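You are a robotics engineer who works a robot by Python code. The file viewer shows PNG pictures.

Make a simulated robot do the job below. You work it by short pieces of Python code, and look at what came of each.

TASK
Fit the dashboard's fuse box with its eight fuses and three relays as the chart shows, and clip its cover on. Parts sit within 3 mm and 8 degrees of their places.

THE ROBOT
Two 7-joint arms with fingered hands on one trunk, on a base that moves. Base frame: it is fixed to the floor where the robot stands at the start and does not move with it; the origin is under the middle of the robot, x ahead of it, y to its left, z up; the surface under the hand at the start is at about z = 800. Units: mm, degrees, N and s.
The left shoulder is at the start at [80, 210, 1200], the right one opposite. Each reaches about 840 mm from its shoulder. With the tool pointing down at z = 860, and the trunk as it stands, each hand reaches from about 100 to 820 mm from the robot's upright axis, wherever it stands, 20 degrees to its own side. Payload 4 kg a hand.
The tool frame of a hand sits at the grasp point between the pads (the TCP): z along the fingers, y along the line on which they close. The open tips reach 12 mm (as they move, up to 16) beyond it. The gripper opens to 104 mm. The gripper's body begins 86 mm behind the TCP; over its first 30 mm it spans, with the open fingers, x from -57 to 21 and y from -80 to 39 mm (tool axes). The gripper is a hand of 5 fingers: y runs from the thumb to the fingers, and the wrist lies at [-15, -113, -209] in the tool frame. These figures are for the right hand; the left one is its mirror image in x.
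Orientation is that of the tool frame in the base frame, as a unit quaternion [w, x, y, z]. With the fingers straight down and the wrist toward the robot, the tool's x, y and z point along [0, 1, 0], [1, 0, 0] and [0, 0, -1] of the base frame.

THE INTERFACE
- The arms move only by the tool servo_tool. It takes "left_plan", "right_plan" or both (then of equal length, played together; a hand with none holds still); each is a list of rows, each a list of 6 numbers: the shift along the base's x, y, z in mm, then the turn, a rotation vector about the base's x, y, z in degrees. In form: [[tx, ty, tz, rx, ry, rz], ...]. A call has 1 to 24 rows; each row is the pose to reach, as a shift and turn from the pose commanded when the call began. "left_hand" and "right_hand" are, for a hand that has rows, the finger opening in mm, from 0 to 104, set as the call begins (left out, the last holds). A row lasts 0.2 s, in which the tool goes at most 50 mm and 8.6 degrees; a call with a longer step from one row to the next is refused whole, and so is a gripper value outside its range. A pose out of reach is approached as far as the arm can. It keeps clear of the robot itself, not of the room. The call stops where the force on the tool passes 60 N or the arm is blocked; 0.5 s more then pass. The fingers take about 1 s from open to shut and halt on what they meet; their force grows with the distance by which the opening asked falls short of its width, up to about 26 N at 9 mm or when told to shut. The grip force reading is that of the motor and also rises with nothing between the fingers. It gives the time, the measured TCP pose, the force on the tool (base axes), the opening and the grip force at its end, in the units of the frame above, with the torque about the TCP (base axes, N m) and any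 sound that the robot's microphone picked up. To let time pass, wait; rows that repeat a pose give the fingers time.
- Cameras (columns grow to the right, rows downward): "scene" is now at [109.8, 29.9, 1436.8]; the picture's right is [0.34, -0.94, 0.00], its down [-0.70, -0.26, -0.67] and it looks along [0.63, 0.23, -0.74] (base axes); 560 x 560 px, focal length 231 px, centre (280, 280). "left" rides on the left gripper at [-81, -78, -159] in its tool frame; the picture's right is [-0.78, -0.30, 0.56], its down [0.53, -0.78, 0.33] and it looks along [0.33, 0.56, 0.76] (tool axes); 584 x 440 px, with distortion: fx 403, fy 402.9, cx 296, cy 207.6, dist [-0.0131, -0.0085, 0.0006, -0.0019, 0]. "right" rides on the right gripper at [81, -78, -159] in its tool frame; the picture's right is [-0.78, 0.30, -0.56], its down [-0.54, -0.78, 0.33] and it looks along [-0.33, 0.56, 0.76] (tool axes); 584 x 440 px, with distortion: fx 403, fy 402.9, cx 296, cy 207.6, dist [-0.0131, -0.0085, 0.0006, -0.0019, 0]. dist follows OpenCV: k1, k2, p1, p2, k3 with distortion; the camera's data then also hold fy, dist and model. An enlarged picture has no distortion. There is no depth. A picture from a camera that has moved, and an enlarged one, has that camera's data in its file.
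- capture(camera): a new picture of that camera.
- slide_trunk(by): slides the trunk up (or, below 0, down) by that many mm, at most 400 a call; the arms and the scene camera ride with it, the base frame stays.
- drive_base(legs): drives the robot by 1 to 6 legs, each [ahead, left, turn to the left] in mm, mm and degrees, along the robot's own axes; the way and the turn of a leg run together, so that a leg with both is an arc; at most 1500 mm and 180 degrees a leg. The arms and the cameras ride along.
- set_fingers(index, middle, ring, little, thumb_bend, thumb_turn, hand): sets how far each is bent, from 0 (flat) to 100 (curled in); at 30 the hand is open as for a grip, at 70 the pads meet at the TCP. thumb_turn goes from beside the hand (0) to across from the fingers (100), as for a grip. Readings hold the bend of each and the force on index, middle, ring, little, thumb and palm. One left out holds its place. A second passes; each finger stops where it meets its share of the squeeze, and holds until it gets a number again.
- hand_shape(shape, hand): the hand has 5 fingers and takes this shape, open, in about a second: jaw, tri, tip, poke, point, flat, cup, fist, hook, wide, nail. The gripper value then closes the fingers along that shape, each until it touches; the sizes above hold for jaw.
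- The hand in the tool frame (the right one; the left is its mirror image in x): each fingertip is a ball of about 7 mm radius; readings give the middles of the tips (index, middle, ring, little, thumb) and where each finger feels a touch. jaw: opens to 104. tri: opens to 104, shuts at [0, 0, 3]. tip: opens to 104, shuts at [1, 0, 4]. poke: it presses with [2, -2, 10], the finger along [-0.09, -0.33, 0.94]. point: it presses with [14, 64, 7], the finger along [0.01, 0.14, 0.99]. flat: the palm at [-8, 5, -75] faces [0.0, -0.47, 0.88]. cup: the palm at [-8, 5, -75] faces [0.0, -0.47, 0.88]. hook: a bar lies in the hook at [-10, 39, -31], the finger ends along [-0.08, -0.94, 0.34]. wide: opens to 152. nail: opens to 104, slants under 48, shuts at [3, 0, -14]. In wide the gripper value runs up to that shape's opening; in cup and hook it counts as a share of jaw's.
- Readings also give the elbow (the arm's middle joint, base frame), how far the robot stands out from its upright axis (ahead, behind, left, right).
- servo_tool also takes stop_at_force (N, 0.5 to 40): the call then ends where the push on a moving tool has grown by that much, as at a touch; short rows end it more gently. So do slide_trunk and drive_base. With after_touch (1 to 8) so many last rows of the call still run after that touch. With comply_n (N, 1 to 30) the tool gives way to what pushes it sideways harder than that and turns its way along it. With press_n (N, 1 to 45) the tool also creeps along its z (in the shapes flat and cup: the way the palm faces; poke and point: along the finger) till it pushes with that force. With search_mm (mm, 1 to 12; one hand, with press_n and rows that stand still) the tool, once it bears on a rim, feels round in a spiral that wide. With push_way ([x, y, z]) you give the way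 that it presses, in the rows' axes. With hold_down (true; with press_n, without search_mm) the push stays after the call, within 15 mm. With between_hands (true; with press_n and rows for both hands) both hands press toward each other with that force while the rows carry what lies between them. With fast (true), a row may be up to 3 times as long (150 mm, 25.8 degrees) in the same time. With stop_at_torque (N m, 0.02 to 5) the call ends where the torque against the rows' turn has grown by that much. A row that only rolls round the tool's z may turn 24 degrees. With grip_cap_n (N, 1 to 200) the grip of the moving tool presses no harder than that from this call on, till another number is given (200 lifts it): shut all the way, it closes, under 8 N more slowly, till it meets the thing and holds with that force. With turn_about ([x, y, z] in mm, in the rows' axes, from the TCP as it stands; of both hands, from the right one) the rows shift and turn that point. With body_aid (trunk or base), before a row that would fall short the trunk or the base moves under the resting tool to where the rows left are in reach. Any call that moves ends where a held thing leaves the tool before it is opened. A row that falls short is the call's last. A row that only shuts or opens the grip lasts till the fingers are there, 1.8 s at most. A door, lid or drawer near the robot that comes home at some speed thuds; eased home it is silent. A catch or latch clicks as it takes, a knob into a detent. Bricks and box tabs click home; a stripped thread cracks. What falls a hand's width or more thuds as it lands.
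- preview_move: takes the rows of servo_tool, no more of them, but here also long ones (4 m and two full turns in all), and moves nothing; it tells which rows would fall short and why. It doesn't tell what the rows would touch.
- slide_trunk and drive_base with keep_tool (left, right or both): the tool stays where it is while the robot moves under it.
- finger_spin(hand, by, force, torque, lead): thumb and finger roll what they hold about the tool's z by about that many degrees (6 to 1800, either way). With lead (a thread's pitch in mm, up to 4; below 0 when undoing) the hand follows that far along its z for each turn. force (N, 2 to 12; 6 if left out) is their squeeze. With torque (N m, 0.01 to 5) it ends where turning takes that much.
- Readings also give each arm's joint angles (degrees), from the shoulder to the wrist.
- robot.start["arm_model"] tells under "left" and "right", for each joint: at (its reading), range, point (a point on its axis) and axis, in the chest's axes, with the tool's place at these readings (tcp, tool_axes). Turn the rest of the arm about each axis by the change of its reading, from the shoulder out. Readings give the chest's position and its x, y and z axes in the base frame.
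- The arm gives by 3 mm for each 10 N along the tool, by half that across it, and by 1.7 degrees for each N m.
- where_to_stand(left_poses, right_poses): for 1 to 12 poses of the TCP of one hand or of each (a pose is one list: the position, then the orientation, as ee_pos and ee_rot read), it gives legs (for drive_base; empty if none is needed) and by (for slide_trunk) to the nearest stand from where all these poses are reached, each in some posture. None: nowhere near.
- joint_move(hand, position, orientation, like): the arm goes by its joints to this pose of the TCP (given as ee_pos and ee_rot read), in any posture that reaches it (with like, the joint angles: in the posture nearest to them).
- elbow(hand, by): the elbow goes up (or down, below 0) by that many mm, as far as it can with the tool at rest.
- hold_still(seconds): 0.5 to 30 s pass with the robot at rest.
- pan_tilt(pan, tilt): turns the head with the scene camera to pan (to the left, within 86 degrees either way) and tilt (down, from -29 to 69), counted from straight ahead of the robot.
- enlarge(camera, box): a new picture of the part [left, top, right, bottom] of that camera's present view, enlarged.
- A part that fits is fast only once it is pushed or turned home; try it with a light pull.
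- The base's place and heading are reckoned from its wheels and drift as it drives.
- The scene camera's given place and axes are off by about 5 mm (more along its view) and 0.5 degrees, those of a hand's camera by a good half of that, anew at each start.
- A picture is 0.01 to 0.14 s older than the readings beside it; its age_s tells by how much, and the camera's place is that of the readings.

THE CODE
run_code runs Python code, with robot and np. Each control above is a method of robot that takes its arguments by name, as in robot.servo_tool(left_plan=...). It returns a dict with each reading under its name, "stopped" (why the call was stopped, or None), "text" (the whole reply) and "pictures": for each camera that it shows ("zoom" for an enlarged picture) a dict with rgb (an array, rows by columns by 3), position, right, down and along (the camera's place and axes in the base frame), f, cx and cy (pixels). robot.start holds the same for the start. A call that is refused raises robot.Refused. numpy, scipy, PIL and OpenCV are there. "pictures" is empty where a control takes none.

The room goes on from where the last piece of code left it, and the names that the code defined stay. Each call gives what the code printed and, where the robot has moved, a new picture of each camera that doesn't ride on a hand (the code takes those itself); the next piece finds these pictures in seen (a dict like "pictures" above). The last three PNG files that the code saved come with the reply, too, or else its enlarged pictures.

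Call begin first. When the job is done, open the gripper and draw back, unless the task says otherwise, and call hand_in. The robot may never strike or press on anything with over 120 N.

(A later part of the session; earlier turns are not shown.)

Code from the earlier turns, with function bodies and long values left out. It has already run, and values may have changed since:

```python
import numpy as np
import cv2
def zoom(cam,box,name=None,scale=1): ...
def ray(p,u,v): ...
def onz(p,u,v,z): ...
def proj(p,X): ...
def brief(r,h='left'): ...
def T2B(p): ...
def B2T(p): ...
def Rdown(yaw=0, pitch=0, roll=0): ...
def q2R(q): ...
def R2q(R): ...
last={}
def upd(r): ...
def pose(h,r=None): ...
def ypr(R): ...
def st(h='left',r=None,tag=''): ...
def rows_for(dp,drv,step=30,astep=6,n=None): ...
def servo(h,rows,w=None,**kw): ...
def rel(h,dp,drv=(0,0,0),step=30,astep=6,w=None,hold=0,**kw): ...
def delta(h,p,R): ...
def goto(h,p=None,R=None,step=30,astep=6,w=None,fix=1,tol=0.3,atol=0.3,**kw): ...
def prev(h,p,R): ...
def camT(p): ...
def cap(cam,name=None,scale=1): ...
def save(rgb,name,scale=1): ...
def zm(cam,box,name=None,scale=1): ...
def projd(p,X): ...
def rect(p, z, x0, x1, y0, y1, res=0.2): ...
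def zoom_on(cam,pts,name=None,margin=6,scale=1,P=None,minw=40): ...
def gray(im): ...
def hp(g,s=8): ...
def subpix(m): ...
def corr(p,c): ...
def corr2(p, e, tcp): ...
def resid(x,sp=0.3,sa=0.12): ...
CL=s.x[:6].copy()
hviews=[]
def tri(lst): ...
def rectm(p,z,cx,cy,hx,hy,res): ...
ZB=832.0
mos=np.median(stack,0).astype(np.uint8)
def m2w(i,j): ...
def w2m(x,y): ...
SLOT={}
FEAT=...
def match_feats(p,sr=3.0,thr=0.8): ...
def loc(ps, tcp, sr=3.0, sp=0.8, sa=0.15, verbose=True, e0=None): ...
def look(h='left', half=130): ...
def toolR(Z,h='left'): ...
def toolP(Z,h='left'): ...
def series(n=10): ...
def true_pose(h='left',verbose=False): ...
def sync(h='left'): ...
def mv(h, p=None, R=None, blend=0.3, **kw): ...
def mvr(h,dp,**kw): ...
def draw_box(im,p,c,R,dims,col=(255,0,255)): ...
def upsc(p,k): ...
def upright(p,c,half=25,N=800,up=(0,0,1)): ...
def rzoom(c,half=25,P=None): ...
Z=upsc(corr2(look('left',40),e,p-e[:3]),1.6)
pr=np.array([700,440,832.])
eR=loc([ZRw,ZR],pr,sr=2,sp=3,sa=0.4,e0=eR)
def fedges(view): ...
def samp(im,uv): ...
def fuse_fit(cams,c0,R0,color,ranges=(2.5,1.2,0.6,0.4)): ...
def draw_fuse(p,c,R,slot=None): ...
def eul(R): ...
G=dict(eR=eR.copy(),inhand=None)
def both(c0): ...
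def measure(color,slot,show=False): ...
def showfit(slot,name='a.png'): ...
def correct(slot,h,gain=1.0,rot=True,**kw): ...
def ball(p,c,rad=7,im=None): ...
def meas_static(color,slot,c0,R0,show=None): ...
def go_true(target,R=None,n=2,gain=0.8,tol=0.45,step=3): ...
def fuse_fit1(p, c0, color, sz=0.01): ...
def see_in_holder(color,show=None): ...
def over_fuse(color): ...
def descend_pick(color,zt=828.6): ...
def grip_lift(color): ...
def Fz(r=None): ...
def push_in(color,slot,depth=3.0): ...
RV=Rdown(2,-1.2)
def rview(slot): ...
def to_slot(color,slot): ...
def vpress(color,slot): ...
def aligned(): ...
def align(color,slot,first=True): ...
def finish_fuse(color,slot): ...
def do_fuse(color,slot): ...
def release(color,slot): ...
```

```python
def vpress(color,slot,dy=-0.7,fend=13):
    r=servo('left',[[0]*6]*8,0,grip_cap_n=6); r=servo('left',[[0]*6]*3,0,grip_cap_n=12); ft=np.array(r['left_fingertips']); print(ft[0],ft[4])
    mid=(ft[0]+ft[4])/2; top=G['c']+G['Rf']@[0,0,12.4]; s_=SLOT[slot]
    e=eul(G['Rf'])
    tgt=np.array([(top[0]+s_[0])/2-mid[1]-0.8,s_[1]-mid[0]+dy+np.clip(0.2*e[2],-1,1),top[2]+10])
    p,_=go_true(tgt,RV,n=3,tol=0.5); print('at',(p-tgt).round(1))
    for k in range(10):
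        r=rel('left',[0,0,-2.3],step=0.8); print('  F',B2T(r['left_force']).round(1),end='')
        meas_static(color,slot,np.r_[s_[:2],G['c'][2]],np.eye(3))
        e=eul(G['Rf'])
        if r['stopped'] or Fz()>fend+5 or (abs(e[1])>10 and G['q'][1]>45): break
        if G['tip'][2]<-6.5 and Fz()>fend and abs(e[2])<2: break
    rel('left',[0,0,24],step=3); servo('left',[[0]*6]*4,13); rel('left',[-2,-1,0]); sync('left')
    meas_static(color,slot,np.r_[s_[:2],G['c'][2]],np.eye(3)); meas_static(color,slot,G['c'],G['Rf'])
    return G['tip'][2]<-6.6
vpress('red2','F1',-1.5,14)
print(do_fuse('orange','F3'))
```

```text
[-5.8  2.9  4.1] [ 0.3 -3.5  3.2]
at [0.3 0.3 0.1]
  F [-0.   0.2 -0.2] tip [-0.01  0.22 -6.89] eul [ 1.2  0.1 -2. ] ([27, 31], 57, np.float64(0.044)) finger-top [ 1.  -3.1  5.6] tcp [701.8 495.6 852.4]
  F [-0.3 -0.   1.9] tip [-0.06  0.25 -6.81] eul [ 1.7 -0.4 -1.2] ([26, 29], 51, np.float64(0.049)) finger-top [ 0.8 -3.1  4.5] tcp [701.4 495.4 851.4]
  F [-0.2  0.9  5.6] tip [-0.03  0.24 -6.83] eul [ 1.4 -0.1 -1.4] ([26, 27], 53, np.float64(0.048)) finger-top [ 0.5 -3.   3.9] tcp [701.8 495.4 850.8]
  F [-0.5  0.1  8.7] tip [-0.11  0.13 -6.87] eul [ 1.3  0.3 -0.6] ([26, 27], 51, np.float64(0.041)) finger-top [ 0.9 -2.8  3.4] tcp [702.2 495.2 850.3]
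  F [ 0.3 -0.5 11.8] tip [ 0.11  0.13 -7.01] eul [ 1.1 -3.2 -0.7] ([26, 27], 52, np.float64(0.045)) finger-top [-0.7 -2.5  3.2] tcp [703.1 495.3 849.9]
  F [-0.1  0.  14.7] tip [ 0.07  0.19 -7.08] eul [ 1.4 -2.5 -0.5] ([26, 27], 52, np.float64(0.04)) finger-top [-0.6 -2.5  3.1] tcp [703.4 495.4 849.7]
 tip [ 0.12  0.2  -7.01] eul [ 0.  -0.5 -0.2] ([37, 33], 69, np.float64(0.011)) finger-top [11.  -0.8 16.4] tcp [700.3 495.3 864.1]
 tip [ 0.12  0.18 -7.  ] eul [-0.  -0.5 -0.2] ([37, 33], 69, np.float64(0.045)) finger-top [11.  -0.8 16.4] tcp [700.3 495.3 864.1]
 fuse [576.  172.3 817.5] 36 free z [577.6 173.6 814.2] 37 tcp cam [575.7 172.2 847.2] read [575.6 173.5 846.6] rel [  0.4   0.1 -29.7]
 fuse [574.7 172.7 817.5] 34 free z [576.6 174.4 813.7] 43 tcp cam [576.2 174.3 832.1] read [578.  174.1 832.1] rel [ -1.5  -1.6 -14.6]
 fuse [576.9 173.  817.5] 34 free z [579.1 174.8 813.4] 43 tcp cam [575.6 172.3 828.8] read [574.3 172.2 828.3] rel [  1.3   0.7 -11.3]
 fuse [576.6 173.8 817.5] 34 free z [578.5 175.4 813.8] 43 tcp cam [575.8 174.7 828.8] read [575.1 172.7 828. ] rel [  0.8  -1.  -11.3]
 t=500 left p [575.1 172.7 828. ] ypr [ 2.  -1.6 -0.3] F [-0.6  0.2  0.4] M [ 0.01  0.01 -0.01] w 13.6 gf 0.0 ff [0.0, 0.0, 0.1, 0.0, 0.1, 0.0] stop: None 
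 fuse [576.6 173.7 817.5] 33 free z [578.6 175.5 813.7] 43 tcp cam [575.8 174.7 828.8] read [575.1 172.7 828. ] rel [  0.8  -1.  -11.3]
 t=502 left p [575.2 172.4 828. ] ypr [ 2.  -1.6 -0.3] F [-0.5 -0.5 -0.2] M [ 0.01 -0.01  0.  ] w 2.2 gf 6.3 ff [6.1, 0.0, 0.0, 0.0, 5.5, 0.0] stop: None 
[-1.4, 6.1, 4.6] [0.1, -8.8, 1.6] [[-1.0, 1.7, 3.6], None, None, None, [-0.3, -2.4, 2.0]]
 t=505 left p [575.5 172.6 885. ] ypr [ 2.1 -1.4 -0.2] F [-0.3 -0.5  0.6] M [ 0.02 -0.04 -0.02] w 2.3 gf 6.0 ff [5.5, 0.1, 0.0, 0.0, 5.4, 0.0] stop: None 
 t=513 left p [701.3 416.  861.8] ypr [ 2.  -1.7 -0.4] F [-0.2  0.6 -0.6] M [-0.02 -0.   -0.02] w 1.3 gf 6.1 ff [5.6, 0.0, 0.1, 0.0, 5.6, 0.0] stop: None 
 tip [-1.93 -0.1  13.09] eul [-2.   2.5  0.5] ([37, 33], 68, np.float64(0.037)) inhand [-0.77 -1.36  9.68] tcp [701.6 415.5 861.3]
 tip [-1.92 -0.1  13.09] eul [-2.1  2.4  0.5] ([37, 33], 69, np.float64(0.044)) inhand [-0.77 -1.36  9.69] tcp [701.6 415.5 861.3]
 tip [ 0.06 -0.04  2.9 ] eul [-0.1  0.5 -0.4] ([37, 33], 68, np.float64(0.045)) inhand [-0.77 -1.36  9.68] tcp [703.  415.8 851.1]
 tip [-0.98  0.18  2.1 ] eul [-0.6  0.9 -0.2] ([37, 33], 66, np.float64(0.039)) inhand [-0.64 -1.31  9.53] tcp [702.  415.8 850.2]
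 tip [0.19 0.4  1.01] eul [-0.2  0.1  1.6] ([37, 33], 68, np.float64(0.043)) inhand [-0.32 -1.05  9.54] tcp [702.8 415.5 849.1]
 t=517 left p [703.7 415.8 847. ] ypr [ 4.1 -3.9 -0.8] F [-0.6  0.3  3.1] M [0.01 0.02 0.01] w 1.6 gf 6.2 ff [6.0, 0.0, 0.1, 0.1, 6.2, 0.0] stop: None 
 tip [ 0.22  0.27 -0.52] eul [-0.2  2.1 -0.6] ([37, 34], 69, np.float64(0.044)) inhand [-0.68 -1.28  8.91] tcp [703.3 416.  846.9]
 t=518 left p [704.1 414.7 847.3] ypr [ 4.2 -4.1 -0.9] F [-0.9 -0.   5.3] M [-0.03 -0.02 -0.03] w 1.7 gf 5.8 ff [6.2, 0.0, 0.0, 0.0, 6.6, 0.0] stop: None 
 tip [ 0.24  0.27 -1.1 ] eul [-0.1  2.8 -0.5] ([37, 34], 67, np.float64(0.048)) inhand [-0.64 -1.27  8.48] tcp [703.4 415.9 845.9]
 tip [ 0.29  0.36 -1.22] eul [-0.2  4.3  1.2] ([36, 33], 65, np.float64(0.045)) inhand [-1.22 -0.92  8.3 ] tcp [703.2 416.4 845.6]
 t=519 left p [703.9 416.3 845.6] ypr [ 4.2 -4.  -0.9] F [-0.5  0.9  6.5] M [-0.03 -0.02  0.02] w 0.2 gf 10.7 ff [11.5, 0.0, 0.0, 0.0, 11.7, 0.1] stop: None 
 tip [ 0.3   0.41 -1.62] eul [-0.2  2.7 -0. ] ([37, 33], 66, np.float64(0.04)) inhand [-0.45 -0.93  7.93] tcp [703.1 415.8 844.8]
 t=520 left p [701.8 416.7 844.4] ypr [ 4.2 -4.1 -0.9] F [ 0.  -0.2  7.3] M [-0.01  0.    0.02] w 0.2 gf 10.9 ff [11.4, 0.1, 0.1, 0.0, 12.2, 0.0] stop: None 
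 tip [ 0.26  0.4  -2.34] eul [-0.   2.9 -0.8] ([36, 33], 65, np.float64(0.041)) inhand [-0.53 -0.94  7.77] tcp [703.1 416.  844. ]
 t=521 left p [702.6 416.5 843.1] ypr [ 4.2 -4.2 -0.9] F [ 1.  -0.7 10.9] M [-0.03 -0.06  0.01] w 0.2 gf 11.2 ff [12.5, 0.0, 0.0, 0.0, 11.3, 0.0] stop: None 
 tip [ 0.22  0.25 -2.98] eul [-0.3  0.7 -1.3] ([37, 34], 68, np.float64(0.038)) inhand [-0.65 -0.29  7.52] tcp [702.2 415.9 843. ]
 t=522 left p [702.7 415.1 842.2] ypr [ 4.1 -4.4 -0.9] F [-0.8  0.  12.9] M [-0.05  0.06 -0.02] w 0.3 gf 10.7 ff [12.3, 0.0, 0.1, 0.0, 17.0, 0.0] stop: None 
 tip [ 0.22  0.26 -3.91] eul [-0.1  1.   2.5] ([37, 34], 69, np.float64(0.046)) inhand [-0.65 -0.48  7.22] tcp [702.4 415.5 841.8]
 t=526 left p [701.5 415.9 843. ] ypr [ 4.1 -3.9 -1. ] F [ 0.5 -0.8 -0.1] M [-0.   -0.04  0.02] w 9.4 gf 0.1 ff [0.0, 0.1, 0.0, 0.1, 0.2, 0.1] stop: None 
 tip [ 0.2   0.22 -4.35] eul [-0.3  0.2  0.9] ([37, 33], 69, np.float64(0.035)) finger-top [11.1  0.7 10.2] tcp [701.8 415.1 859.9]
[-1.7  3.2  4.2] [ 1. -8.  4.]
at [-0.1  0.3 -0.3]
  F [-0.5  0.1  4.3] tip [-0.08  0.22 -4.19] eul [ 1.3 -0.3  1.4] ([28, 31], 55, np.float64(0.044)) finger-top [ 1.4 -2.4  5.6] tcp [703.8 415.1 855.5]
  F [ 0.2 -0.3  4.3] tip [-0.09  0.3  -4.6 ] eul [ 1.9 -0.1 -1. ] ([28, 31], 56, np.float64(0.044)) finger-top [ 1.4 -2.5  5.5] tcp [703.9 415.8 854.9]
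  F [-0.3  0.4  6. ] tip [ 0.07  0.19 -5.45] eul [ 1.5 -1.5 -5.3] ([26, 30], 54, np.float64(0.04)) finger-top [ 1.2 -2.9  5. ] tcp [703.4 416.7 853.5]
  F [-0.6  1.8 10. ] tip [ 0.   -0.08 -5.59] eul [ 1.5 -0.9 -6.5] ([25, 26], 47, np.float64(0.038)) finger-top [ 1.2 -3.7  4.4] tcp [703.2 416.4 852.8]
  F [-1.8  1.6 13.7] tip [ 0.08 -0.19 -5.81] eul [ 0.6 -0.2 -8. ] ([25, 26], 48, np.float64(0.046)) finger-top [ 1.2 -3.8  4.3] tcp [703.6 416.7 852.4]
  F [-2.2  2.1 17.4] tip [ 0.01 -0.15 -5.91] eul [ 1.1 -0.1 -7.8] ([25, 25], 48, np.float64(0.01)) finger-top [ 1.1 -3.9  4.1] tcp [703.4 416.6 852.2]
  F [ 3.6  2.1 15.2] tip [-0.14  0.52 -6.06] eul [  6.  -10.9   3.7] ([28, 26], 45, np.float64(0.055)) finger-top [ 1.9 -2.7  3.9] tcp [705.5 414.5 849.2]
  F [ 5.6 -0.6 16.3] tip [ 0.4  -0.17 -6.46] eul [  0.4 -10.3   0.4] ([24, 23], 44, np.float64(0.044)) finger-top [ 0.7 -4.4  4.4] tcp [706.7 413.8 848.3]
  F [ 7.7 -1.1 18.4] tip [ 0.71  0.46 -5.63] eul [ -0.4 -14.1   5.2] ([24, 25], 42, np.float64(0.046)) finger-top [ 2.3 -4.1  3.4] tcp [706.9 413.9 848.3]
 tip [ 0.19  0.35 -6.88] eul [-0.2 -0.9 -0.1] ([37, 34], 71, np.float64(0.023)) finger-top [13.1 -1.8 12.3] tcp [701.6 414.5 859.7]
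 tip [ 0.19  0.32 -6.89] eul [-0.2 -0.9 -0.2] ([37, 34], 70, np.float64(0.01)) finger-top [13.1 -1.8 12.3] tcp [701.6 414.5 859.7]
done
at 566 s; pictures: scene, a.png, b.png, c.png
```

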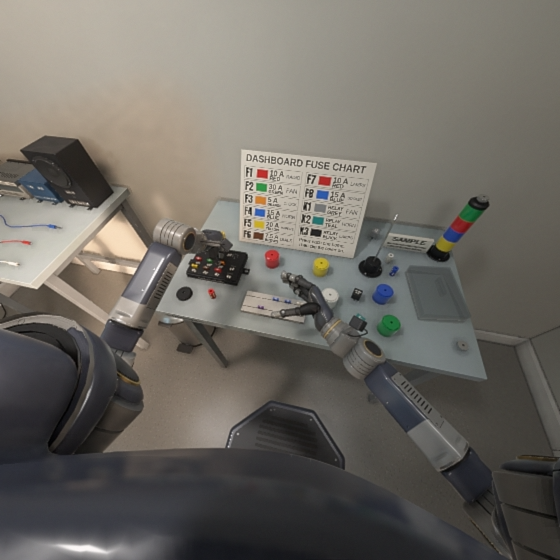

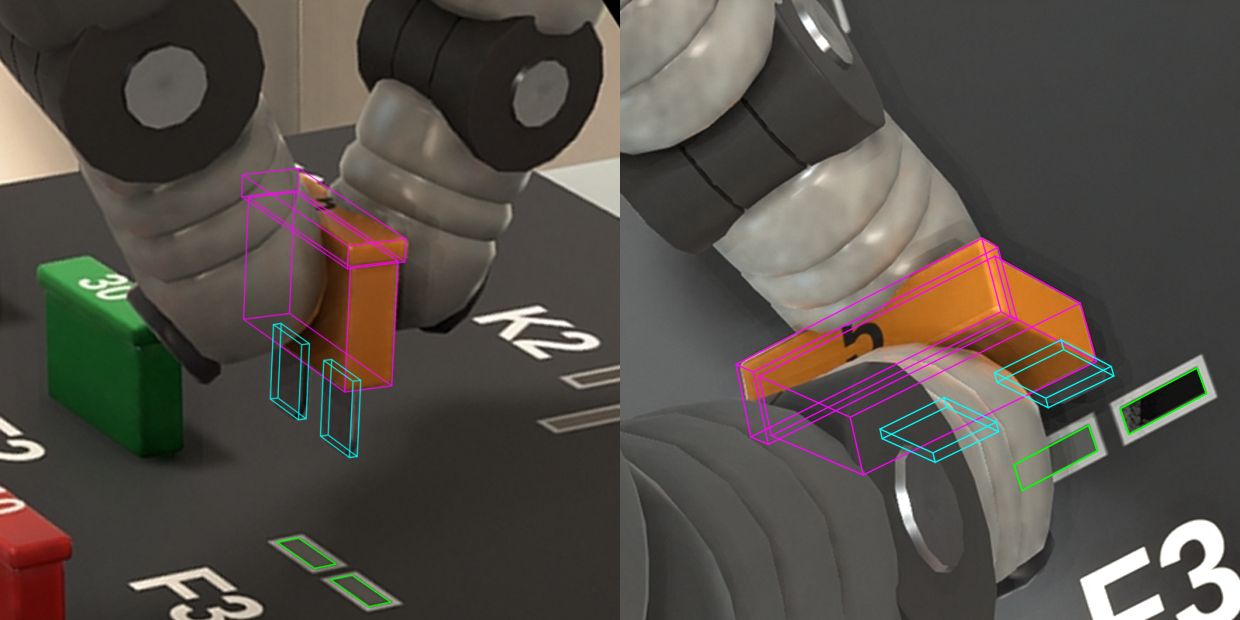

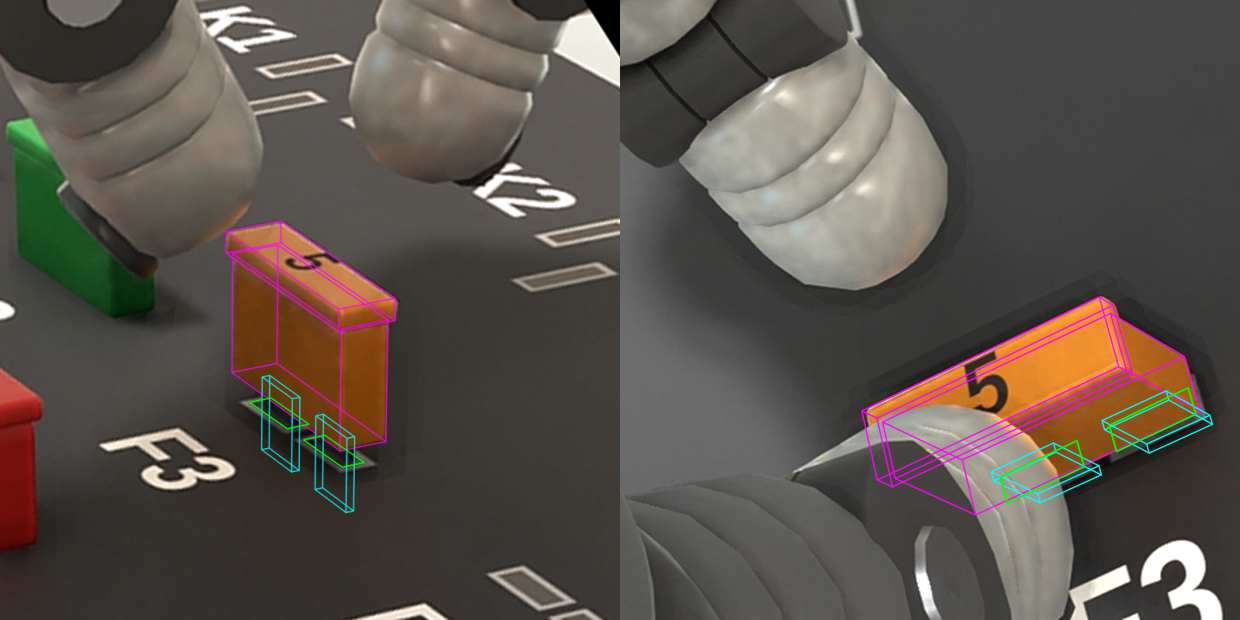

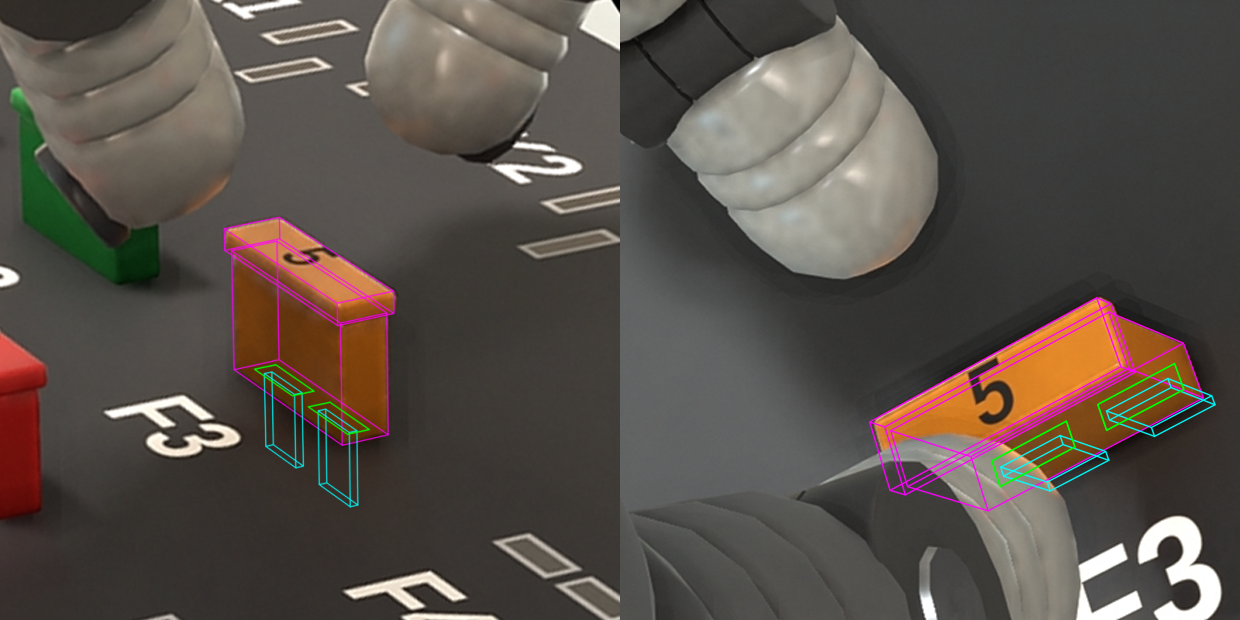

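```python
def vpress1(color,slot,dy=-1.4,fend=13):
    r=servo('left',[[0]*6]*8,0,grip_cap_n=6); r=servo('left',[[0]*6]*4,0,grip_cap_n=8)
    top=G['c']+G['Rf']@[0,0,12.4]; s_=SLOT[slot]; e=eul(G['Rf'])
    for it in range(2):
        ft=np.array(last['left_fingertips']); mid=(ft[0]+ft[4])/2
        tgt=np.array([(top[0]+s_[0])/2-mid[1]-0.5,s_[1]-mid[0]+dy+np.clip(0.35*e[2],-2.5,2.5),top[2]+10.5])
        p,_=go_true(tgt,RV,n=3,tol=0.5)
        if np.abs(np.array(last['left_fingertips'])-ft)[[0,4]].max()<1: break
    print('at',(p-tgt).round(1),ft[0],ft[4])
    for k in range(11):
        r=rel('left',[0,0,-2.3],step=0.8); print('  F',B2T(r['left_force']).round(1),end='')
        meas_static(color,slot,np.r_[s_[:2],G['c'][2]],np.eye(3))
        e2=eul(G['Rf'])
        if r['stopped'] or Fz()>fend+4 or abs(e2[1])>7 or (abs(e2[2])>max(5.5,abs(e[2])+1.5)): break
        if G['tip'][2]<-6.5 and Fz()>fend and abs(e2[2])<2: break
    rel('left',[0,0,24],step=3); servo('left',[[0]*6]*4,13); rel('left',[-2,-1,0]); sync('left')
    meas_static(color,slot,np.r_[s_[:2],G['c'][2]],np.eye(3)); meas_static(color,slot,G['c'],G['Rf'])
    return G['tip'][2]<-6.8 and abs(eul(G['Rf'])[2])<1.5
def vpress(color,slot):
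    for k in range(3):
        if vpress1(color,slot): return True
    return False
print(vpress1('orange','F3'))
print(do_fuse('blue1','F4'))
```

```text
at [ 0.5  0.1 -0.1] [-2.   2.7  4.1] [ 1.9 -7.9  3.4]
  F [0.3 0.2 1. ] tip [-0.21  0.42 -6.65] eul [ 3.2 -1.6  0.8] ([28, 31], 53, np.float64(0.047)) finger-top [ 6.2 -4.7  3.2] tcp [704.9 412.8 851.9]
  F [0.4 0.3 3.5] tip [-0.    0.49 -6.58] eul [ 1.9 -1.8  1.2] ([27, 31], 52, np.float64(0.047)) finger-top [ 6.  -4.5  2.7] tcp [704.7 412.9 851.4]
  F [0.  0.4 7.2] tip [-0.05  0.62 -6.48] eul [ 2.7 -1.9  2. ] ([25, 27], 49, np.float64(0.03)) finger-top [ 5.8 -4.4  1.8] tcp [704.5 412.8 850.7]
  F [-2.5 -0.9 10.4] tip [-4.81 -2.3  -6.35] eul [45.1 -8.7  3.6] ([21, 22], 38, np.float64(0.061)) finger-top [10.1  0.6  2.7] tcp [704.1 412.1 850.4]
 tip [ 0.06  0.25 -6.96] eul [ 0.   0.5 -0.4] ([31, 34], 65, np.float64(0.04)) finger-top [12.9 -4.3 21.3] tcp [702.6 411.6 868.1]
 tip [ 0.06  0.24 -6.97] eul [ 0.   0.4 -0.4] ([31, 34], 65, np.float64(0.045)) finger-top [13.  -4.3 21.3] tcp [702.6 411.6 868.1]
True
 fuse [611.7 209.9 817.5] 32 free z [614.  211.9 812.7] 38 tcp cam [611.6 210.2 846.6] read [611.4 209.2 848.1] rel [  0.1  -0.3 -29.1]
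 fuse [612.  209.7 817.5] 32 free z [614.3 211.8 813.1] 43 tcp cam [611.7 210.1 832.1] read [611.3 210.1 832.2] rel [  0.3  -0.4 -14.6]
 fuse [612.5 209.7 817.5] 32 free z [614.8 211.7 813.2] 43 tcp cam [612.7 210.2 829.2] read [612.9 210.  828.2] rel [ -0.2  -0.4 -11.7]
 t=603 left p [612.9 210.  828.2] ypr [ 2.1 -1.9 -0.1] F [-0.5 -0.8  0.3] M [ 0.01 -0.   -0.03] w 13.1 gf 0.0 ff [0.0, 0.0, 0.0, 0.1, 0.0, 0.0] stop: None 
 fuse [612.5 209.7 817.5] 32 free z [614.8 211.7 813.1] 43 tcp cam [612.7 210.2 829.2] read [612.9 210.  828.2] rel [ -0.2  -0.4 -11.7]
 t=605 left p [612.9 209.9 828.2] ypr [ 2.1 -1.7 -0. ] F [-0.1 -0.1  0.2] M [ 0.03 -0.03  0.01] w 1.2 gf 6.5 ff [5.6, 0.0, 0.1, 0.0, 5.2, 0.0] stop: None 
[-1.7, 6.8, 3.9] [-0.4, -9.9, 3.1] [[-2.5, 2.8, 4.6], None, None, None, [-0.5, -3.6, 3.4]]
 t=608 left p [611.2 209.4 884.6] ypr [ 2.1 -1.8 -0.1] F [-0.6  0.5 -0.3] M [ 0.03 -0.02 -0.03] w 0.4 gf 6.6 ff [5.4, 0.0, 0.0, 0.0, 5.4, 0.0] stop: None 
 t=616 left p [702.  374.1 861.2] ypr [ 2.  -0.9  0.2] F [ 0.8 -0.4 -0.2] M [ 0.01  0.02 -0.04] w 1.2 gf 5.9 ff [5.5, 0.1, 0.0, 0.1, 5.6, 0.1] stop: None 
no features
no features
Traceback (most recent call last):
  File "code47", line 9, in to_slot
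    measure(color,slot); measure(color,slot,show='a.png')
    ~~~~~~~^^^^^^^^^^^^
  File "code31", line 12, in measure
    Zl,U,pt,Rt=both(p+R@ci+[0,0,3])
               ~~~~^^^^^^^^^^^^^^^^
  File "code31", line 9, in both
    return upsc(Zn,1.4),upright(corr2(ZR,e2,pr),c0),pt,Rt
                                ~~~~~^^^^^^^^^^
  File "code10", line 5, in corr2
    Re=Rot.from_rotvec(np.radians(e[3:])).as_matrix()
                                  ~^^^^
TypeError: 'NoneType' object is not subscriptable
at 616 s; pictures: scene, a.png
```

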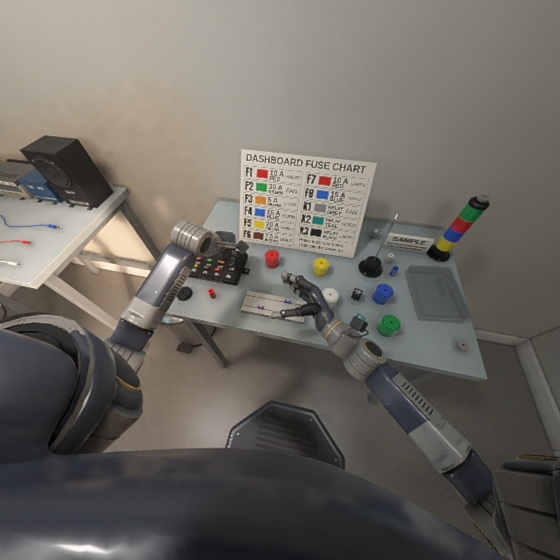

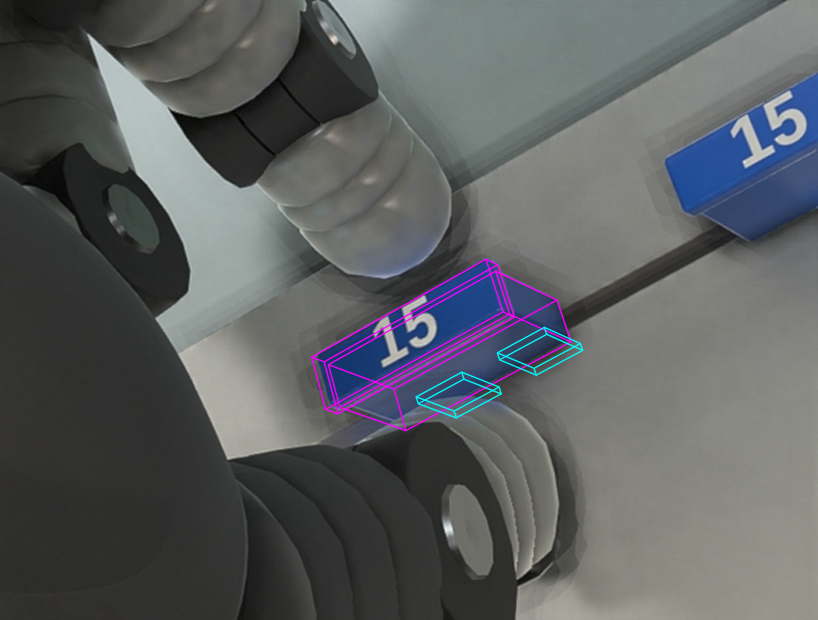

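```python
st('right')
P=cap('right'); ZRw=rzoom([700,440,832],75,P)
save(np.hstack([P['rgb'],ZRw['rgb'][:440]]),'a.png')
im=rect(corr2(ZRw,G['eR'],pr),ZB,640,780,340,530,0.2); m2=cv2.resize(mos,(im.shape[1],im.shape[0]))
save((im*0.7+m2*0.3).astype(np.uint8),'b.png'); print(G['eR'])
Z=look('left',130); save(Z['rgb'],'c.png')
```

```text
t=616 right p [564.8 184.  935.8] ypr [-0.2  0.  89.9] F [-0.1  0.3  0.2] M [-0.05  0.01  0.01] w 103.5 gf 0.0 ff [0.0, 0.0, 0.0, 0.1, 0.1, 0.0] stop: None 
Traceback (most recent call last):
  File "code53", line 5, in <module>
    im=rect(corr2(ZRw,G['eR'],pr),ZB,640,780,340,530,0.2); m2=cv2.resize(mos,(im.shape[1],im.shape[0]))
            ~~~~~^^^^^^^^^^^^^^^^
  File "code10", line 5, in corr2
    Re=Rot.from_rotvec(np.radians(e[3:])).as_matrix()
                                  ~^^^^
TypeError: 'NoneType' object is not subscriptable
at 616 s; pictures: a.png
```

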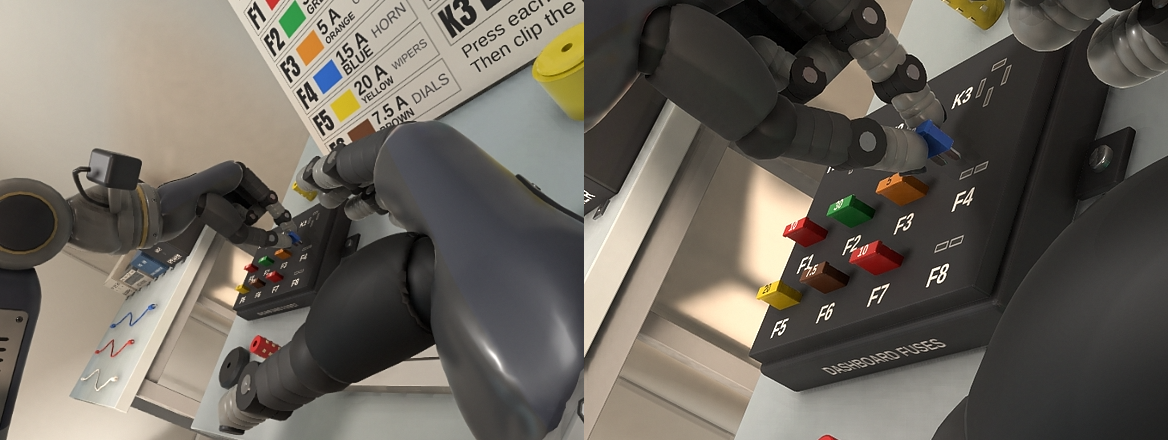

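```python
FEAT_ALL=list(FEAT); FEAT_LAB=[f_ for f_ in FEAT if f_[2]==5 and f_[3]==7.5]
def locR(ZRw,ZR=None):
    global FEAT
    FEAT=FEAT_LAB
    try: e=loc([ZRw],pr,sr=9,sp=2,sa=0.3,verbose=False,e0=eR)
    finally: FEAT=FEAT_ALL
    e=loc([ZRw]+([ZR] if ZR else []),pr,sr=1.5,sp=2,sa=0.3,verbose=False,e0=e); G['eR']=e
    return e
def both(c0):
    Zw=look('left',130); p=toolP(Zw); Zn=look('left',40)
    e=loc([Zw,Zn],p,verbose=False,sp=1.5,sa=0.3)
    Zn=corr2(Zn,e,p); pt=toolP(Zn); Rt=toolR(Zn)
    P=cap('right'); ZRw=rzoom([700,440,832],75,P); ZR=rzoom(c0,25,P)
    e2=locR(ZRw,ZR)
    return upsc(Zn,1.4),upright(corr2(ZR,e2,pr),c0),pt,Rt
measure('blue1','F4'); measure('blue1','F4',show='a.png'); print(G['eR'],eR)
if G['q'][1]>50 and align('blue1','F4'): print(finish_fuse('blue1','F4'))
```

```text
tip [-2.26 -0.47 10.16] eul [-1.4  4.   0.9] ([36, 31], 60, np.float64(0.042)) inhand [-0.54 -1.63 12.25] tcp [701.8 374.7 860.9]
 tip [-2.27 -0.47 10.16] eul [-1.5  4.1  0.9] ([36, 31], 59, np.float64(0.039)) inhand [-0.54 -1.64 12.25] tcp [701.8 374.7 860.9]
[-1.66703331  3.12604431 -1.82680967 -0.02920693  0.06080856  0.44075516] [ 0.58946176  1.56543033 -2.18756251 -0.13650134 -0.01994388  0.35011677]
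 tip [0.25 0.37 3.7 ] eul [-1.1 -0.2 -0.3] ([36, 31], 64, np.float64(0.045)) inhand [-0.49 -1.52 12.35] tcp [702.8 376.  854.6]
 tip [0.27 0.52 2.4 ] eul [-1.3 -0.  -0.4] ([36, 31], 63, np.float64(0.025)) inhand [-0.53 -1.56 12.32] tcp [702.9 376.2 853.3]
 tip [0.24 0.37 0.96] eul [-0.2 -2.   1.7] ([35, 30], 63, np.float64(0.043)) inhand [-0.2  -1.15 12.28] tcp [702.2 375.4 851.8]
 t=620 left p [701.5 374.5 849.5] ypr [ 3.3 -5.2 -1.1] F [0.3 0.1 0.8] M [-0.02  0.06 -0.04] w 0.6 gf 5.8 ff [5.3, 0.1, 0.0, 0.1, 5.3, 0.0] stop: None 
 tip [0.36 0.42 0.18] eul [-0.  -1.5  3.4] ([36, 32], 65, np.float64(0.046)) inhand [-0.27 -1.15 10.72] tcp [702.5 375.3 849.4]
 t=620 left p [701.6 374.1 847.7] ypr [ 3.3 -5.2 -1.1] F [-0.6 -0.5  2.8] M [-0.01 -0.02  0.  ] w 0.5 gf 6.3 ff [5.2, 0.1, 0.1, 0.0, 5.5, 0.0] stop: None 
 tip [ 0.31  0.39 -0.75] eul [0.1 1.4 2.6] ([36, 33], 65, np.float64(0.047)) inhand [-0.44 -1.45  9.41] tcp [703.2 375.5 847.2]
 t=622 left p [702.2 375.9 846.5] ypr [ 3.3 -5.2 -1.1] F [-0.4  0.   3.7] M [0.03 0.01 0.  ] w 0.5 gf 5.9 ff [5.1, 0.1, 0.0, 0.0, 5.5, 0.0] stop: None 
 tip [ 0.27  0.36 -1.06] eul [0.  0.2 2.8] ([36, 34], 64, np.float64(0.044)) inhand [-0.58 -1.17  7.95] tcp [702.9 375.6 845.4]
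 tip [ 0.32  0.53 -1.16] eul [0.3 0.1 2.6] ([37, 32], 63, np.float64(0.047)) inhand [-0.15 -0.93  7.86] tcp [702.7 375.3 845.2]
 t=623 left p [702.6 374.8 845.1] ypr [ 3.2 -5.4 -1.1] F [-0.4 -0.6  6.4] M [-0.02  0.01  0.02] w 0.3 gf 11.3 ff [10.7, 0.0, 0.1, 0.0, 10.9, 0.0] stop: None 
 tip [ 0.36  0.52 -1.49] eul [-0.2 -0.6  1.1] ([36, 33], 65, np.float64(0.043)) inhand [-0.31 -0.57  7.69] tcp [702.3 375.6 844.7]
 t=624 left p [702.2 375.3 843.2] ypr [ 3.2 -5.4 -1.1] F [-0.4 -0.6  6.7] M [-0.04  0.03 -0.06] w 0.3 gf 10.5 ff [10.3, 0.1, 0.0, 0.0, 11.8, 0.1] stop: None 
 tip [ 0.21  0.46 -1.86] eul [0.  1.5 2.9] ([35, 33], 60, np.float64(0.04)) inhand [-0.16 -0.96  7.19] tcp [702.9 375.2 843.9]
 t=625 left p [701.6 376.  842.6] ypr [ 3.2 -5.6 -1.3] F [ 0.2 -1.3 10.4] M [-0.02 -0.   -0.01] w 0.3 gf 11.6 ff [11.0, 0.0, 0.0, 0.0, 11.9, 0.0] stop: None 
 tip [ 0.24  0.44 -2.89] eul [-0.   0.8  0.5] ([37, 32], 63, np.float64(0.04)) inhand [-0.51 -0.71  6.81] tcp [702.6 375.8 842.4]
 t=629 left p [702.2 375.4 843.6] ypr [ 3.2 -5.3 -1.2] F [ 0.7 -0.3  0.4] M [0.02 0.   0.01] w 10.1 gf 0.2 ff [0.0, 0.0, 0.1, 0.0, 0.0, 0.1] stop: None 
 tip [-0.04  0.13 -3.12] eul [ 1.   0.5 -0.5] ([31, 34], 64, np.float64(0.045)) finger-top [13.4  1.3 10.8] tcp [702.7 376.7 861.8]
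at [ 0.2  0.3 -0.4] [-1.7  2.8  4.1] [ 1.7 -7.2  3.3]
  F [0.1 0.5 0.2] tip [-0.14  0.18 -3.  ] eul [ 1.5  0.4 -0.2] ([27, 31], 49, np.float64(0.042)) finger-top [ 5.4 -3.5  4.2] tcp [704.6 373.2 856.1]
  F [ 0.1 -0.3  3.7] tip [-0.33  0.25 -2.98] eul [ 3.7 -0.2  0.3] ([26, 31], 51, np.float64(0.035)) finger-top [ 5.6 -3.1  2.9] tcp [704.5 373.4 854.9]
  F [-1.5  0.5  6.5] tip [-0.19  0.01 -3.07] eul [ 2.7  3.2 -0.4] ([27, 30], 51, np.float64(0.046)) finger-top [ 7.3 -2.3  2.2] tcp [704.5 372.8 854.5]
  F [-1.1 -0.7 11.4] tip [-0.19 -0.06 -3.38] eul [ 2.3 -5.5 -0.5] ([27, 30], 49, np.float64(0.049)) finger-top [ 7.2 -4.2  3. ] tcp [704.6 372.6 854.1]
  F [-1.2 -0.2  9.3] tip [-0.1   0.16 -6.57] eul [ 2.4  0.4 -2. ] ([27, 31], 49, np.float64(0.044)) finger-top [ 6.1 -3.9  3.4] tcp [704.4 373.1 851.6]
  F [-2.1 -1.9 12.8] tip [-0.1   0.1  -6.74] eul [ 0.7  0.8 -0.1] ([27, 30], 52, np.float64(0.042)) finger-top [ 7.8 -3.   3.3] tcp [704.5 372.6 850.9]
  F [-1.2 -2.5 17.1] tip [ 0.16  0.19 -6.92] eul [ 0.8 -2.4  0. ] ([27, 30], 54, np.float64(0.048)) finger-top [ 6.3 -4.1  3.2] tcp [705.3 372.6 850.7]
 tip [-0.    0.04 -6.92] eul [ 0.7 -0.4 -0.2] ([31, 34], 65, np.float64(0.053)) finger-top [13.1 -1.1 18.8] tcp [702.2 373.2 866.2]
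 tip [ 0.01  0.02 -6.92] eul [ 0.8 -0.4 -0.2] ([31, 34], 64, np.float64(0.044)) finger-top [13.1 -1.1 18.8] tcp [702.2 373.2 866.2]
done
at 647 s; pictures: scene, a.png, b.png, c.png
```

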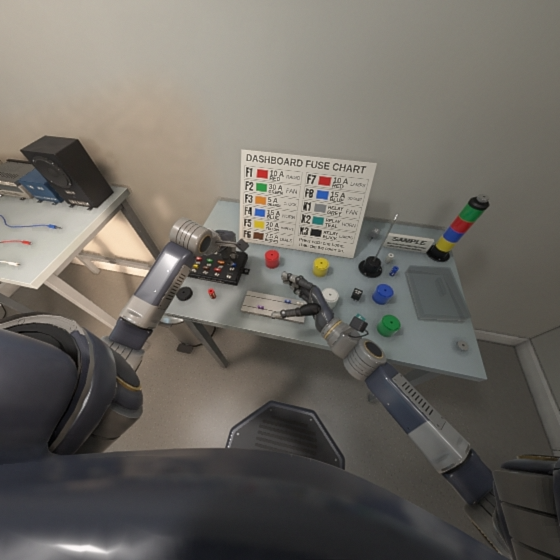

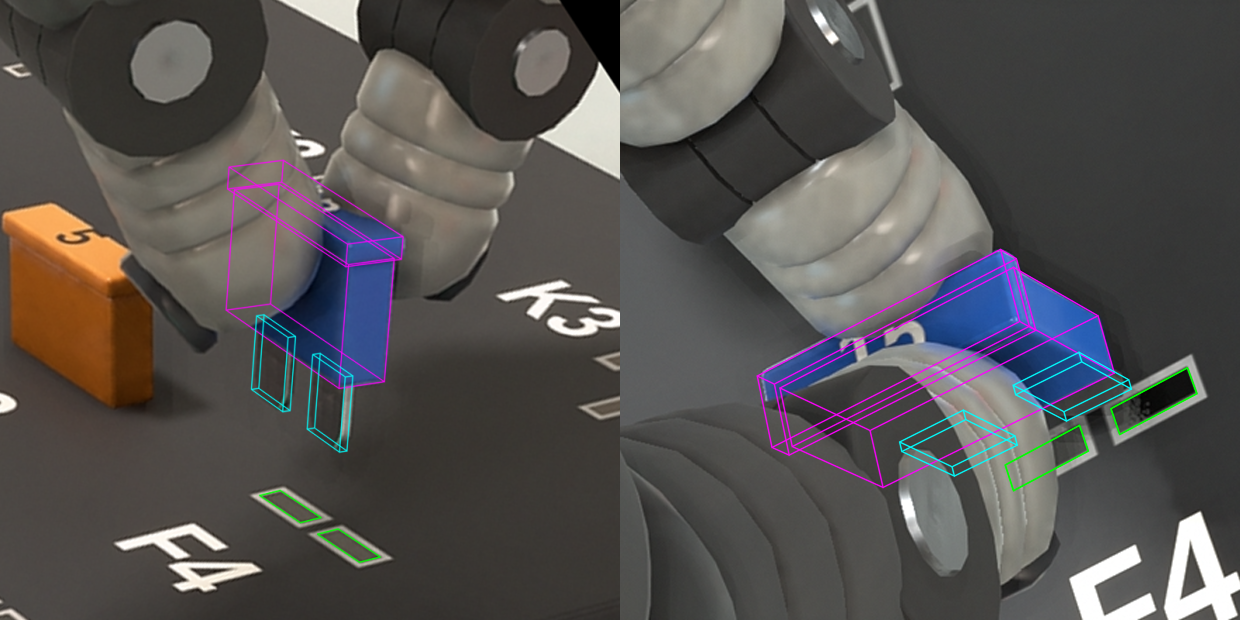

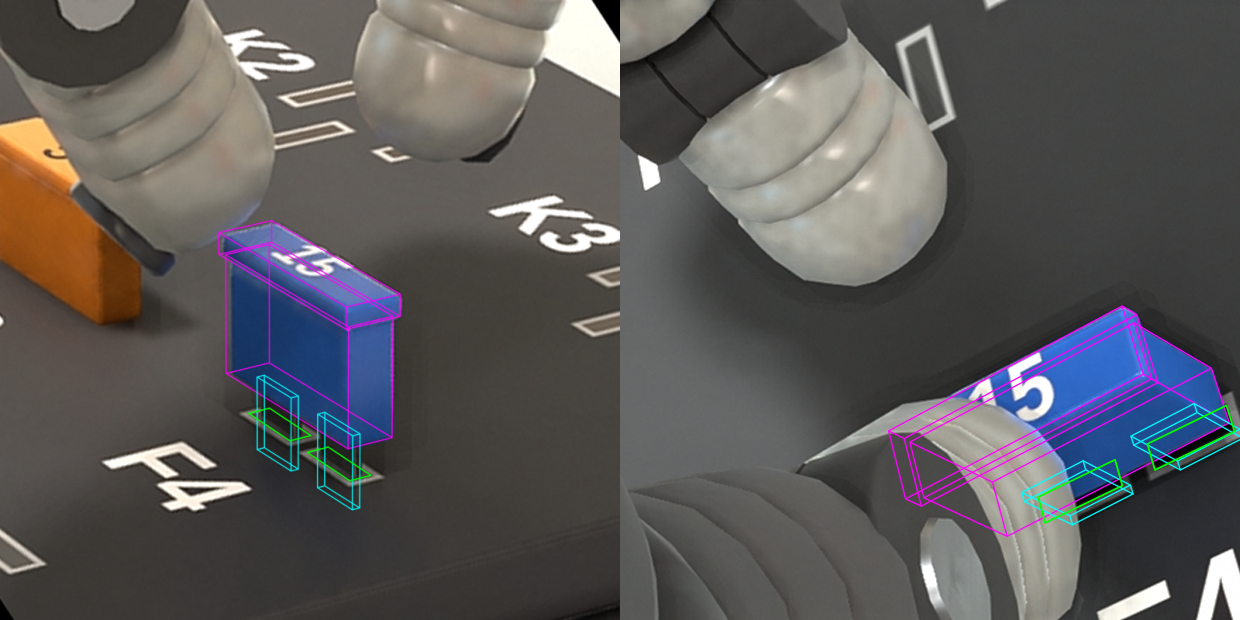

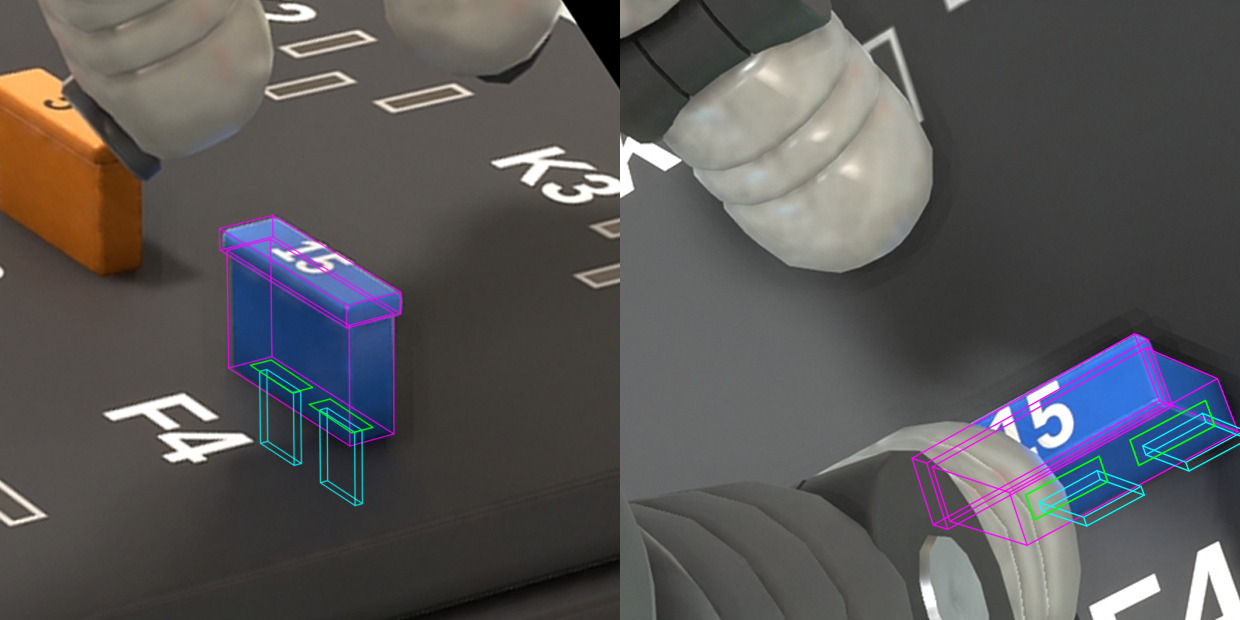

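```python
print(do_fuse('blue2','F8'))
```

```text
fuse [611.3 171.4 817.5] 30 free z [613.6 173.4 812.8] 34 tcp cam [612.8 171.  845. ] read [612.3 171.4 844.8] rel [ -1.4   0.4 -27.5]
 fuse [611.9 174.1 817.5] 31 free z [613.7 175.6 814. ] 41 tcp cam [611.1 174.6 834.8] read [611.2 174.6 833.7] rel [  0.8  -0.6 -17.3]
 fuse [611.5 171.8 817.5] 30 free z [613.7 173.7 813.4] 41 tcp cam [611.  173.5 828.4] read [611.8 174.3 828.7] rel [  0.5  -1.7 -10.9]
 fuse [612.6 172.9 817.5] 31 free z [615. 175. 813.] 41 tcp cam [612.  173.  827.3] read [611.  172.6 827.7] rel [ 0.5 -0.1 -9.8]
 t=659 left p [611.  172.6 827.7] ypr [ 2.  -1.5  0.2] F [ 0.9 -0.4  0.6] M [ 0.02 -0.01  0.01] w 13.8 gf 0.0 ff [0.0, 0.1, 0.0, 0.1, 0.1, 0.1] stop: None 
 fuse [612.6 172.9 817.5] 31 free z [614.9 174.9 813.1] 41 tcp cam [612.  173.  827.3] read [611.  172.6 827.7] rel [ 0.5 -0.1 -9.8]
 t=661 left p [611.1 172.7 827.7] ypr [ 2.  -1.5  0.2] F [ 0.4 -0.2  0.5] M [-0.    0.02 -0.02] w 1.6 gf 6.5 ff [5.9, 0.0, 0.0, 0.1, 5.6, 0.1] stop: None 
[-0.8, 5.7, 3.6] [0.5, -7.8, 3.2] [[-0.9, 3.0, 2.7], None, None, None, [0.3, -1.6, 2.6]]
 t=664 left p [610.6 171.4 884.3] ypr [ 2.  -1.7  0.2] F [ 0.4 -0.2  0. ] M [-0.05 -0.02  0.  ] w 1.6 gf 6.5 ff [5.9, 0.1, 0.0, 0.0, 6.0, 0.1] stop: None 
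 t=671 left p [672.7 374.5 861.9] ypr [ 1.8 -1.8 -0.3] F [-0.6  0.2  0.4] M [-0.02 -0.    0.  ] w 2.4 gf 5.8 ff [5.7, 0.1, 0.0, 0.1, 5.7, 0.1] stop: None 
 tip [ 1.06 -0.04 14.01] eul [-1.   2.1 -0.6] ([37, 33], 63, np.float64(0.034)) inhand [-0.38  0.03  8.93] tcp [672.2 375.2 861.4]
 tip [ 0.96  0.02 14.07] eul [-0.2  2.  -0.1] ([37, 32], 64, np.float64(0.046)) inhand [-0.37 -0.07  8.87] tcp [672.2 375.2 861.4]
 tip [-0.71 -0.15  3.48] eul [-1.1  0.4 -0.5] ([37, 34], 68, np.float64(0.042)) inhand [-0.39  0.03  8.97] tcp [670.  375.1 850.9]
 tip [0.54 0.29 1.12] eul [-0.5  1.1 -0.5] ([37, 34], 68, np.float64(0.014)) inhand [-0.41 -0.09  8.88] tcp [671.4 375.5 848.5]
 tip [0.49 0.4  1.37] eul [-0.3  1.1 -0.3] ([37, 34], 67, np.float64(0.03)) inhand [-0.4  -0.1   8.83] tcp [671.4 375.6 848.7]
 tip [0.54 0.38 1.47] eul [-0.5  1.  -0.5] ([37, 34], 67, np.float64(0.036)) inhand [-0.41 -0.08  8.86] tcp [671.4 375.6 848.8]
 tip [ 0.29 -0.04  0.93] eul [-0.1 -0.3  0.9] ([37, 34], 69, np.float64(0.035)) inhand [-0.23  0.21  8.84] tcp [670.7 374.8 848.2]
STOPPED stopped in row 4 (left hand): the force on the tool changed by as much as was asked; the commanded pose now lies on the row's line, as far along as the tool got
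 t=676 left p [669.5 375.1 847.6] ypr [ 1.9 -3.5 -0.2] F [ 0.6 -0.2  0.1] M [ 0.   -0.03  0.02] w 1.0 gf 5.9 ff [5.9, 0.0, 0.1, 0.0, 5.2, 0.1] stop: stopped in row 4 (left hand): the force on the tool changed by as much as was asked; the commanded pose now lies on the row's line, as far along as the tool got 
 tip [ 0.31 -0.1  -0.95] eul [-0.5 -2.6 -0.1] ([37, 34], 68, np.float64(0.036)) inhand [-0.14  0.66  9.08] tcp [670.  374.8 846.6]
 tip [ 0.32 -0.07 -0.78] eul [-1.  -1.9  1.7] ([36, 32], 64, np.float64(0.035)) inhand [-0.79  0.73  8.93] tcp [670.  375.3 846.6]
 t=678 left p [669.5 375.1 846.9] ypr [ 2.1 -3.6 -0.1] F [-0.5 -1.2  3.5] M [-0.04  0.01  0.04] w 1.2 gf 10.7 ff [11.0, 0.0, 0.0, 0.1, 10.9, 0.0] stop: None 
 tip [ 0.19 -0.26 -0.98] eul [-0.6 -2.3  3.7] ([36, 33], 63, np.float64(0.04)) inhand [-0.96  0.41  7.9 ] tcp [670.2 375.  845.4]
 t=679 left p [670.5 373.9 845.5] ypr [ 2.  -3.7 -0.2] F [-1.  -0.9  5.4] M [-0.01 -0.01 -0.02] w 0.7 gf 10.6 ff [10.9, 0.0, 0.0, 0.1, 11.6, 0.0] stop: None 
 tip [ 0.32 -0.37 -1.51] eul [-0.3  0.8 -0.3] ([37, 34], 65, np.float64(0.044)) inhand [-0.3   0.35  8.  ] tcp [670.8 374.7 845. ]
 t=680 left p [670.6 375.8 844.3] ypr [ 2.  -3.7 -0.2] F [-2.1 -0.3  7.4] M [-0.02  0.04 -0.05] w 0.8 gf 11.3 ff [10.9, 0.0, 0.0, 0.0, 12.7, 0.0] stop: None 
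 tip [ 0.31 -0.25 -2.28] eul [-0.1  3.5  0.1] ([37, 32], 66, np.float64(0.011)) inhand [-0.29  0.05  7.53] tcp [671.4 374.8 843.7]
 t=681 left p [669.9 374.5 843.6] ypr [ 2.1 -3.9 -0.1] F [-0.6  0.2 11.2] M [-0.01 -0.01  0.  ] w 0.8 gf 10.9 ff [11.7, 0.1, 0.0, 0.1, 13.2, 0.0] stop: None 
 tip [ 0.26 -0.16 -2.44] eul [-0.   2.6  0.5] ([37, 32], 66, np.float64(0.011)) inhand [-0.22  0.3   6.87] tcp [671.  374.8 842.9]
 t=682 left p [670.1 374.7 842.5] ypr [ 2.1 -4.  -0.3] F [-0.  -0.7 13.3] M [-0.    0.02  0.04] w 1.4 gf 11.2 ff [12.1, 0.0, 0.0, 0.1, 15.9, 0.0] stop: None 
 tip [ 0.16 -0.13 -3.43] eul [-0.1  2.3  0.5] ([37, 34], 59, np.float64(0.026)) inhand [-0.29  0.41  6.77] tcp [670.8 374.9 841.8]
 t=686 left p [669.6 373.6 843.3] ypr [ 1.9 -3.7 -0.2] F [ 0.  -0.2  0.1] M [-0.02 -0.    0.  ] w 10.6 gf 0.0 ff [0.0, 0.0, 0.1, 0.0, 0.0, 0.0] stop: None 
 tip [ 0.06 -0.16 -3.59] eul [ 0.2 -0.2 -0.6] ([37, 34], 70, np.float64(0.045)) finger-top [11.7  0.6  8.4] tcp [670.4 376.1 859.8]
at [ 0.3 -0.3 -0.5] [-2.2  3.9  4.6] [ 0.4 -5.9  3. ]
  F [-0.2  0.5  0.8] tip [-0.08 -0.13 -3.42] eul [ 1.3 -0.2 -0.3] ([28, 31], 53, np.float64(0.031)) finger-top [ 4.9 -3.3  3.6] tcp [671.9 373.5 855.6]
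  F [ 0.1 -0.4  3.3] tip [-0.11 -0.09 -3.36] eul [ 1.7 -0.2 -0.1] ([27, 28], 51, np.float64(0.027)) finger-top [ 5.  -3.2  2.4] tcp [671.9 373.6 854.4]
  F [0.3 0.2 6.7] tip [-0.06 -0.16 -3.43] eul [ 1.   1.2 -0.6] ([25, 27], 47, np.float64(0.034)) finger-top [ 4.8 -3.2  1.9] tcp [672.3 373.7 853.8]
  F [-0.1 -0.5 10.8] tip [-0.02 -0.13 -3.54] eul [ 0.5  1.4 -0.7] ([26, 27], 49, np.float64(0.027)) finger-top [ 4.5 -3.1  1.4] tcp [672.  373.8 853.2]
  F [ 0.5 -0.7  9.3] tip [ 0.    0.13 -5.86] eul [ 0.9 -1.2  2. ] ([26, 27], 50, np.float64(0.04)) finger-top [ 4.5 -3.1  1.6] tcp [671.2 373.2 851.1]
  F [ 0.1  0.1 11.3] tip [ 0.11  0.09 -6.8 ] eul [-0.1 -0.5  0.4] ([26, 27], 48, np.float64(0.045)) finger-top [ 4.3 -3.1  1.5] tcp [671.4 373.7 850.1]
  F [-0.8 -0.3 15. ] tip [-0.15  0.05 -6.74] eul [1.2 0.7 1. ] ([26, 26], 49, np.float64(0.042)) finger-top [ 4.8 -3.1  1.1] tcp [671.9 373.5 849.7]
 tip [ 0.05 -0.1  -7.06] eul [-0.1  0.2 -0.1] ([35, 34], 67, np.float64(0.039)) finger-top [10.7 -3.5 17.8] tcp [669.4 372.1 866.1]
 tip [ 0.07 -0.09 -7.04] eul [-0.   0.1 -0.1] ([35, 34], 69, np.float64(0.052)) finger-top [10.7 -3.5 17.8] tcp [669.4 372.1 866.1]
done
at 702 s; pictures: scene, a.png, b.png, c.png
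```

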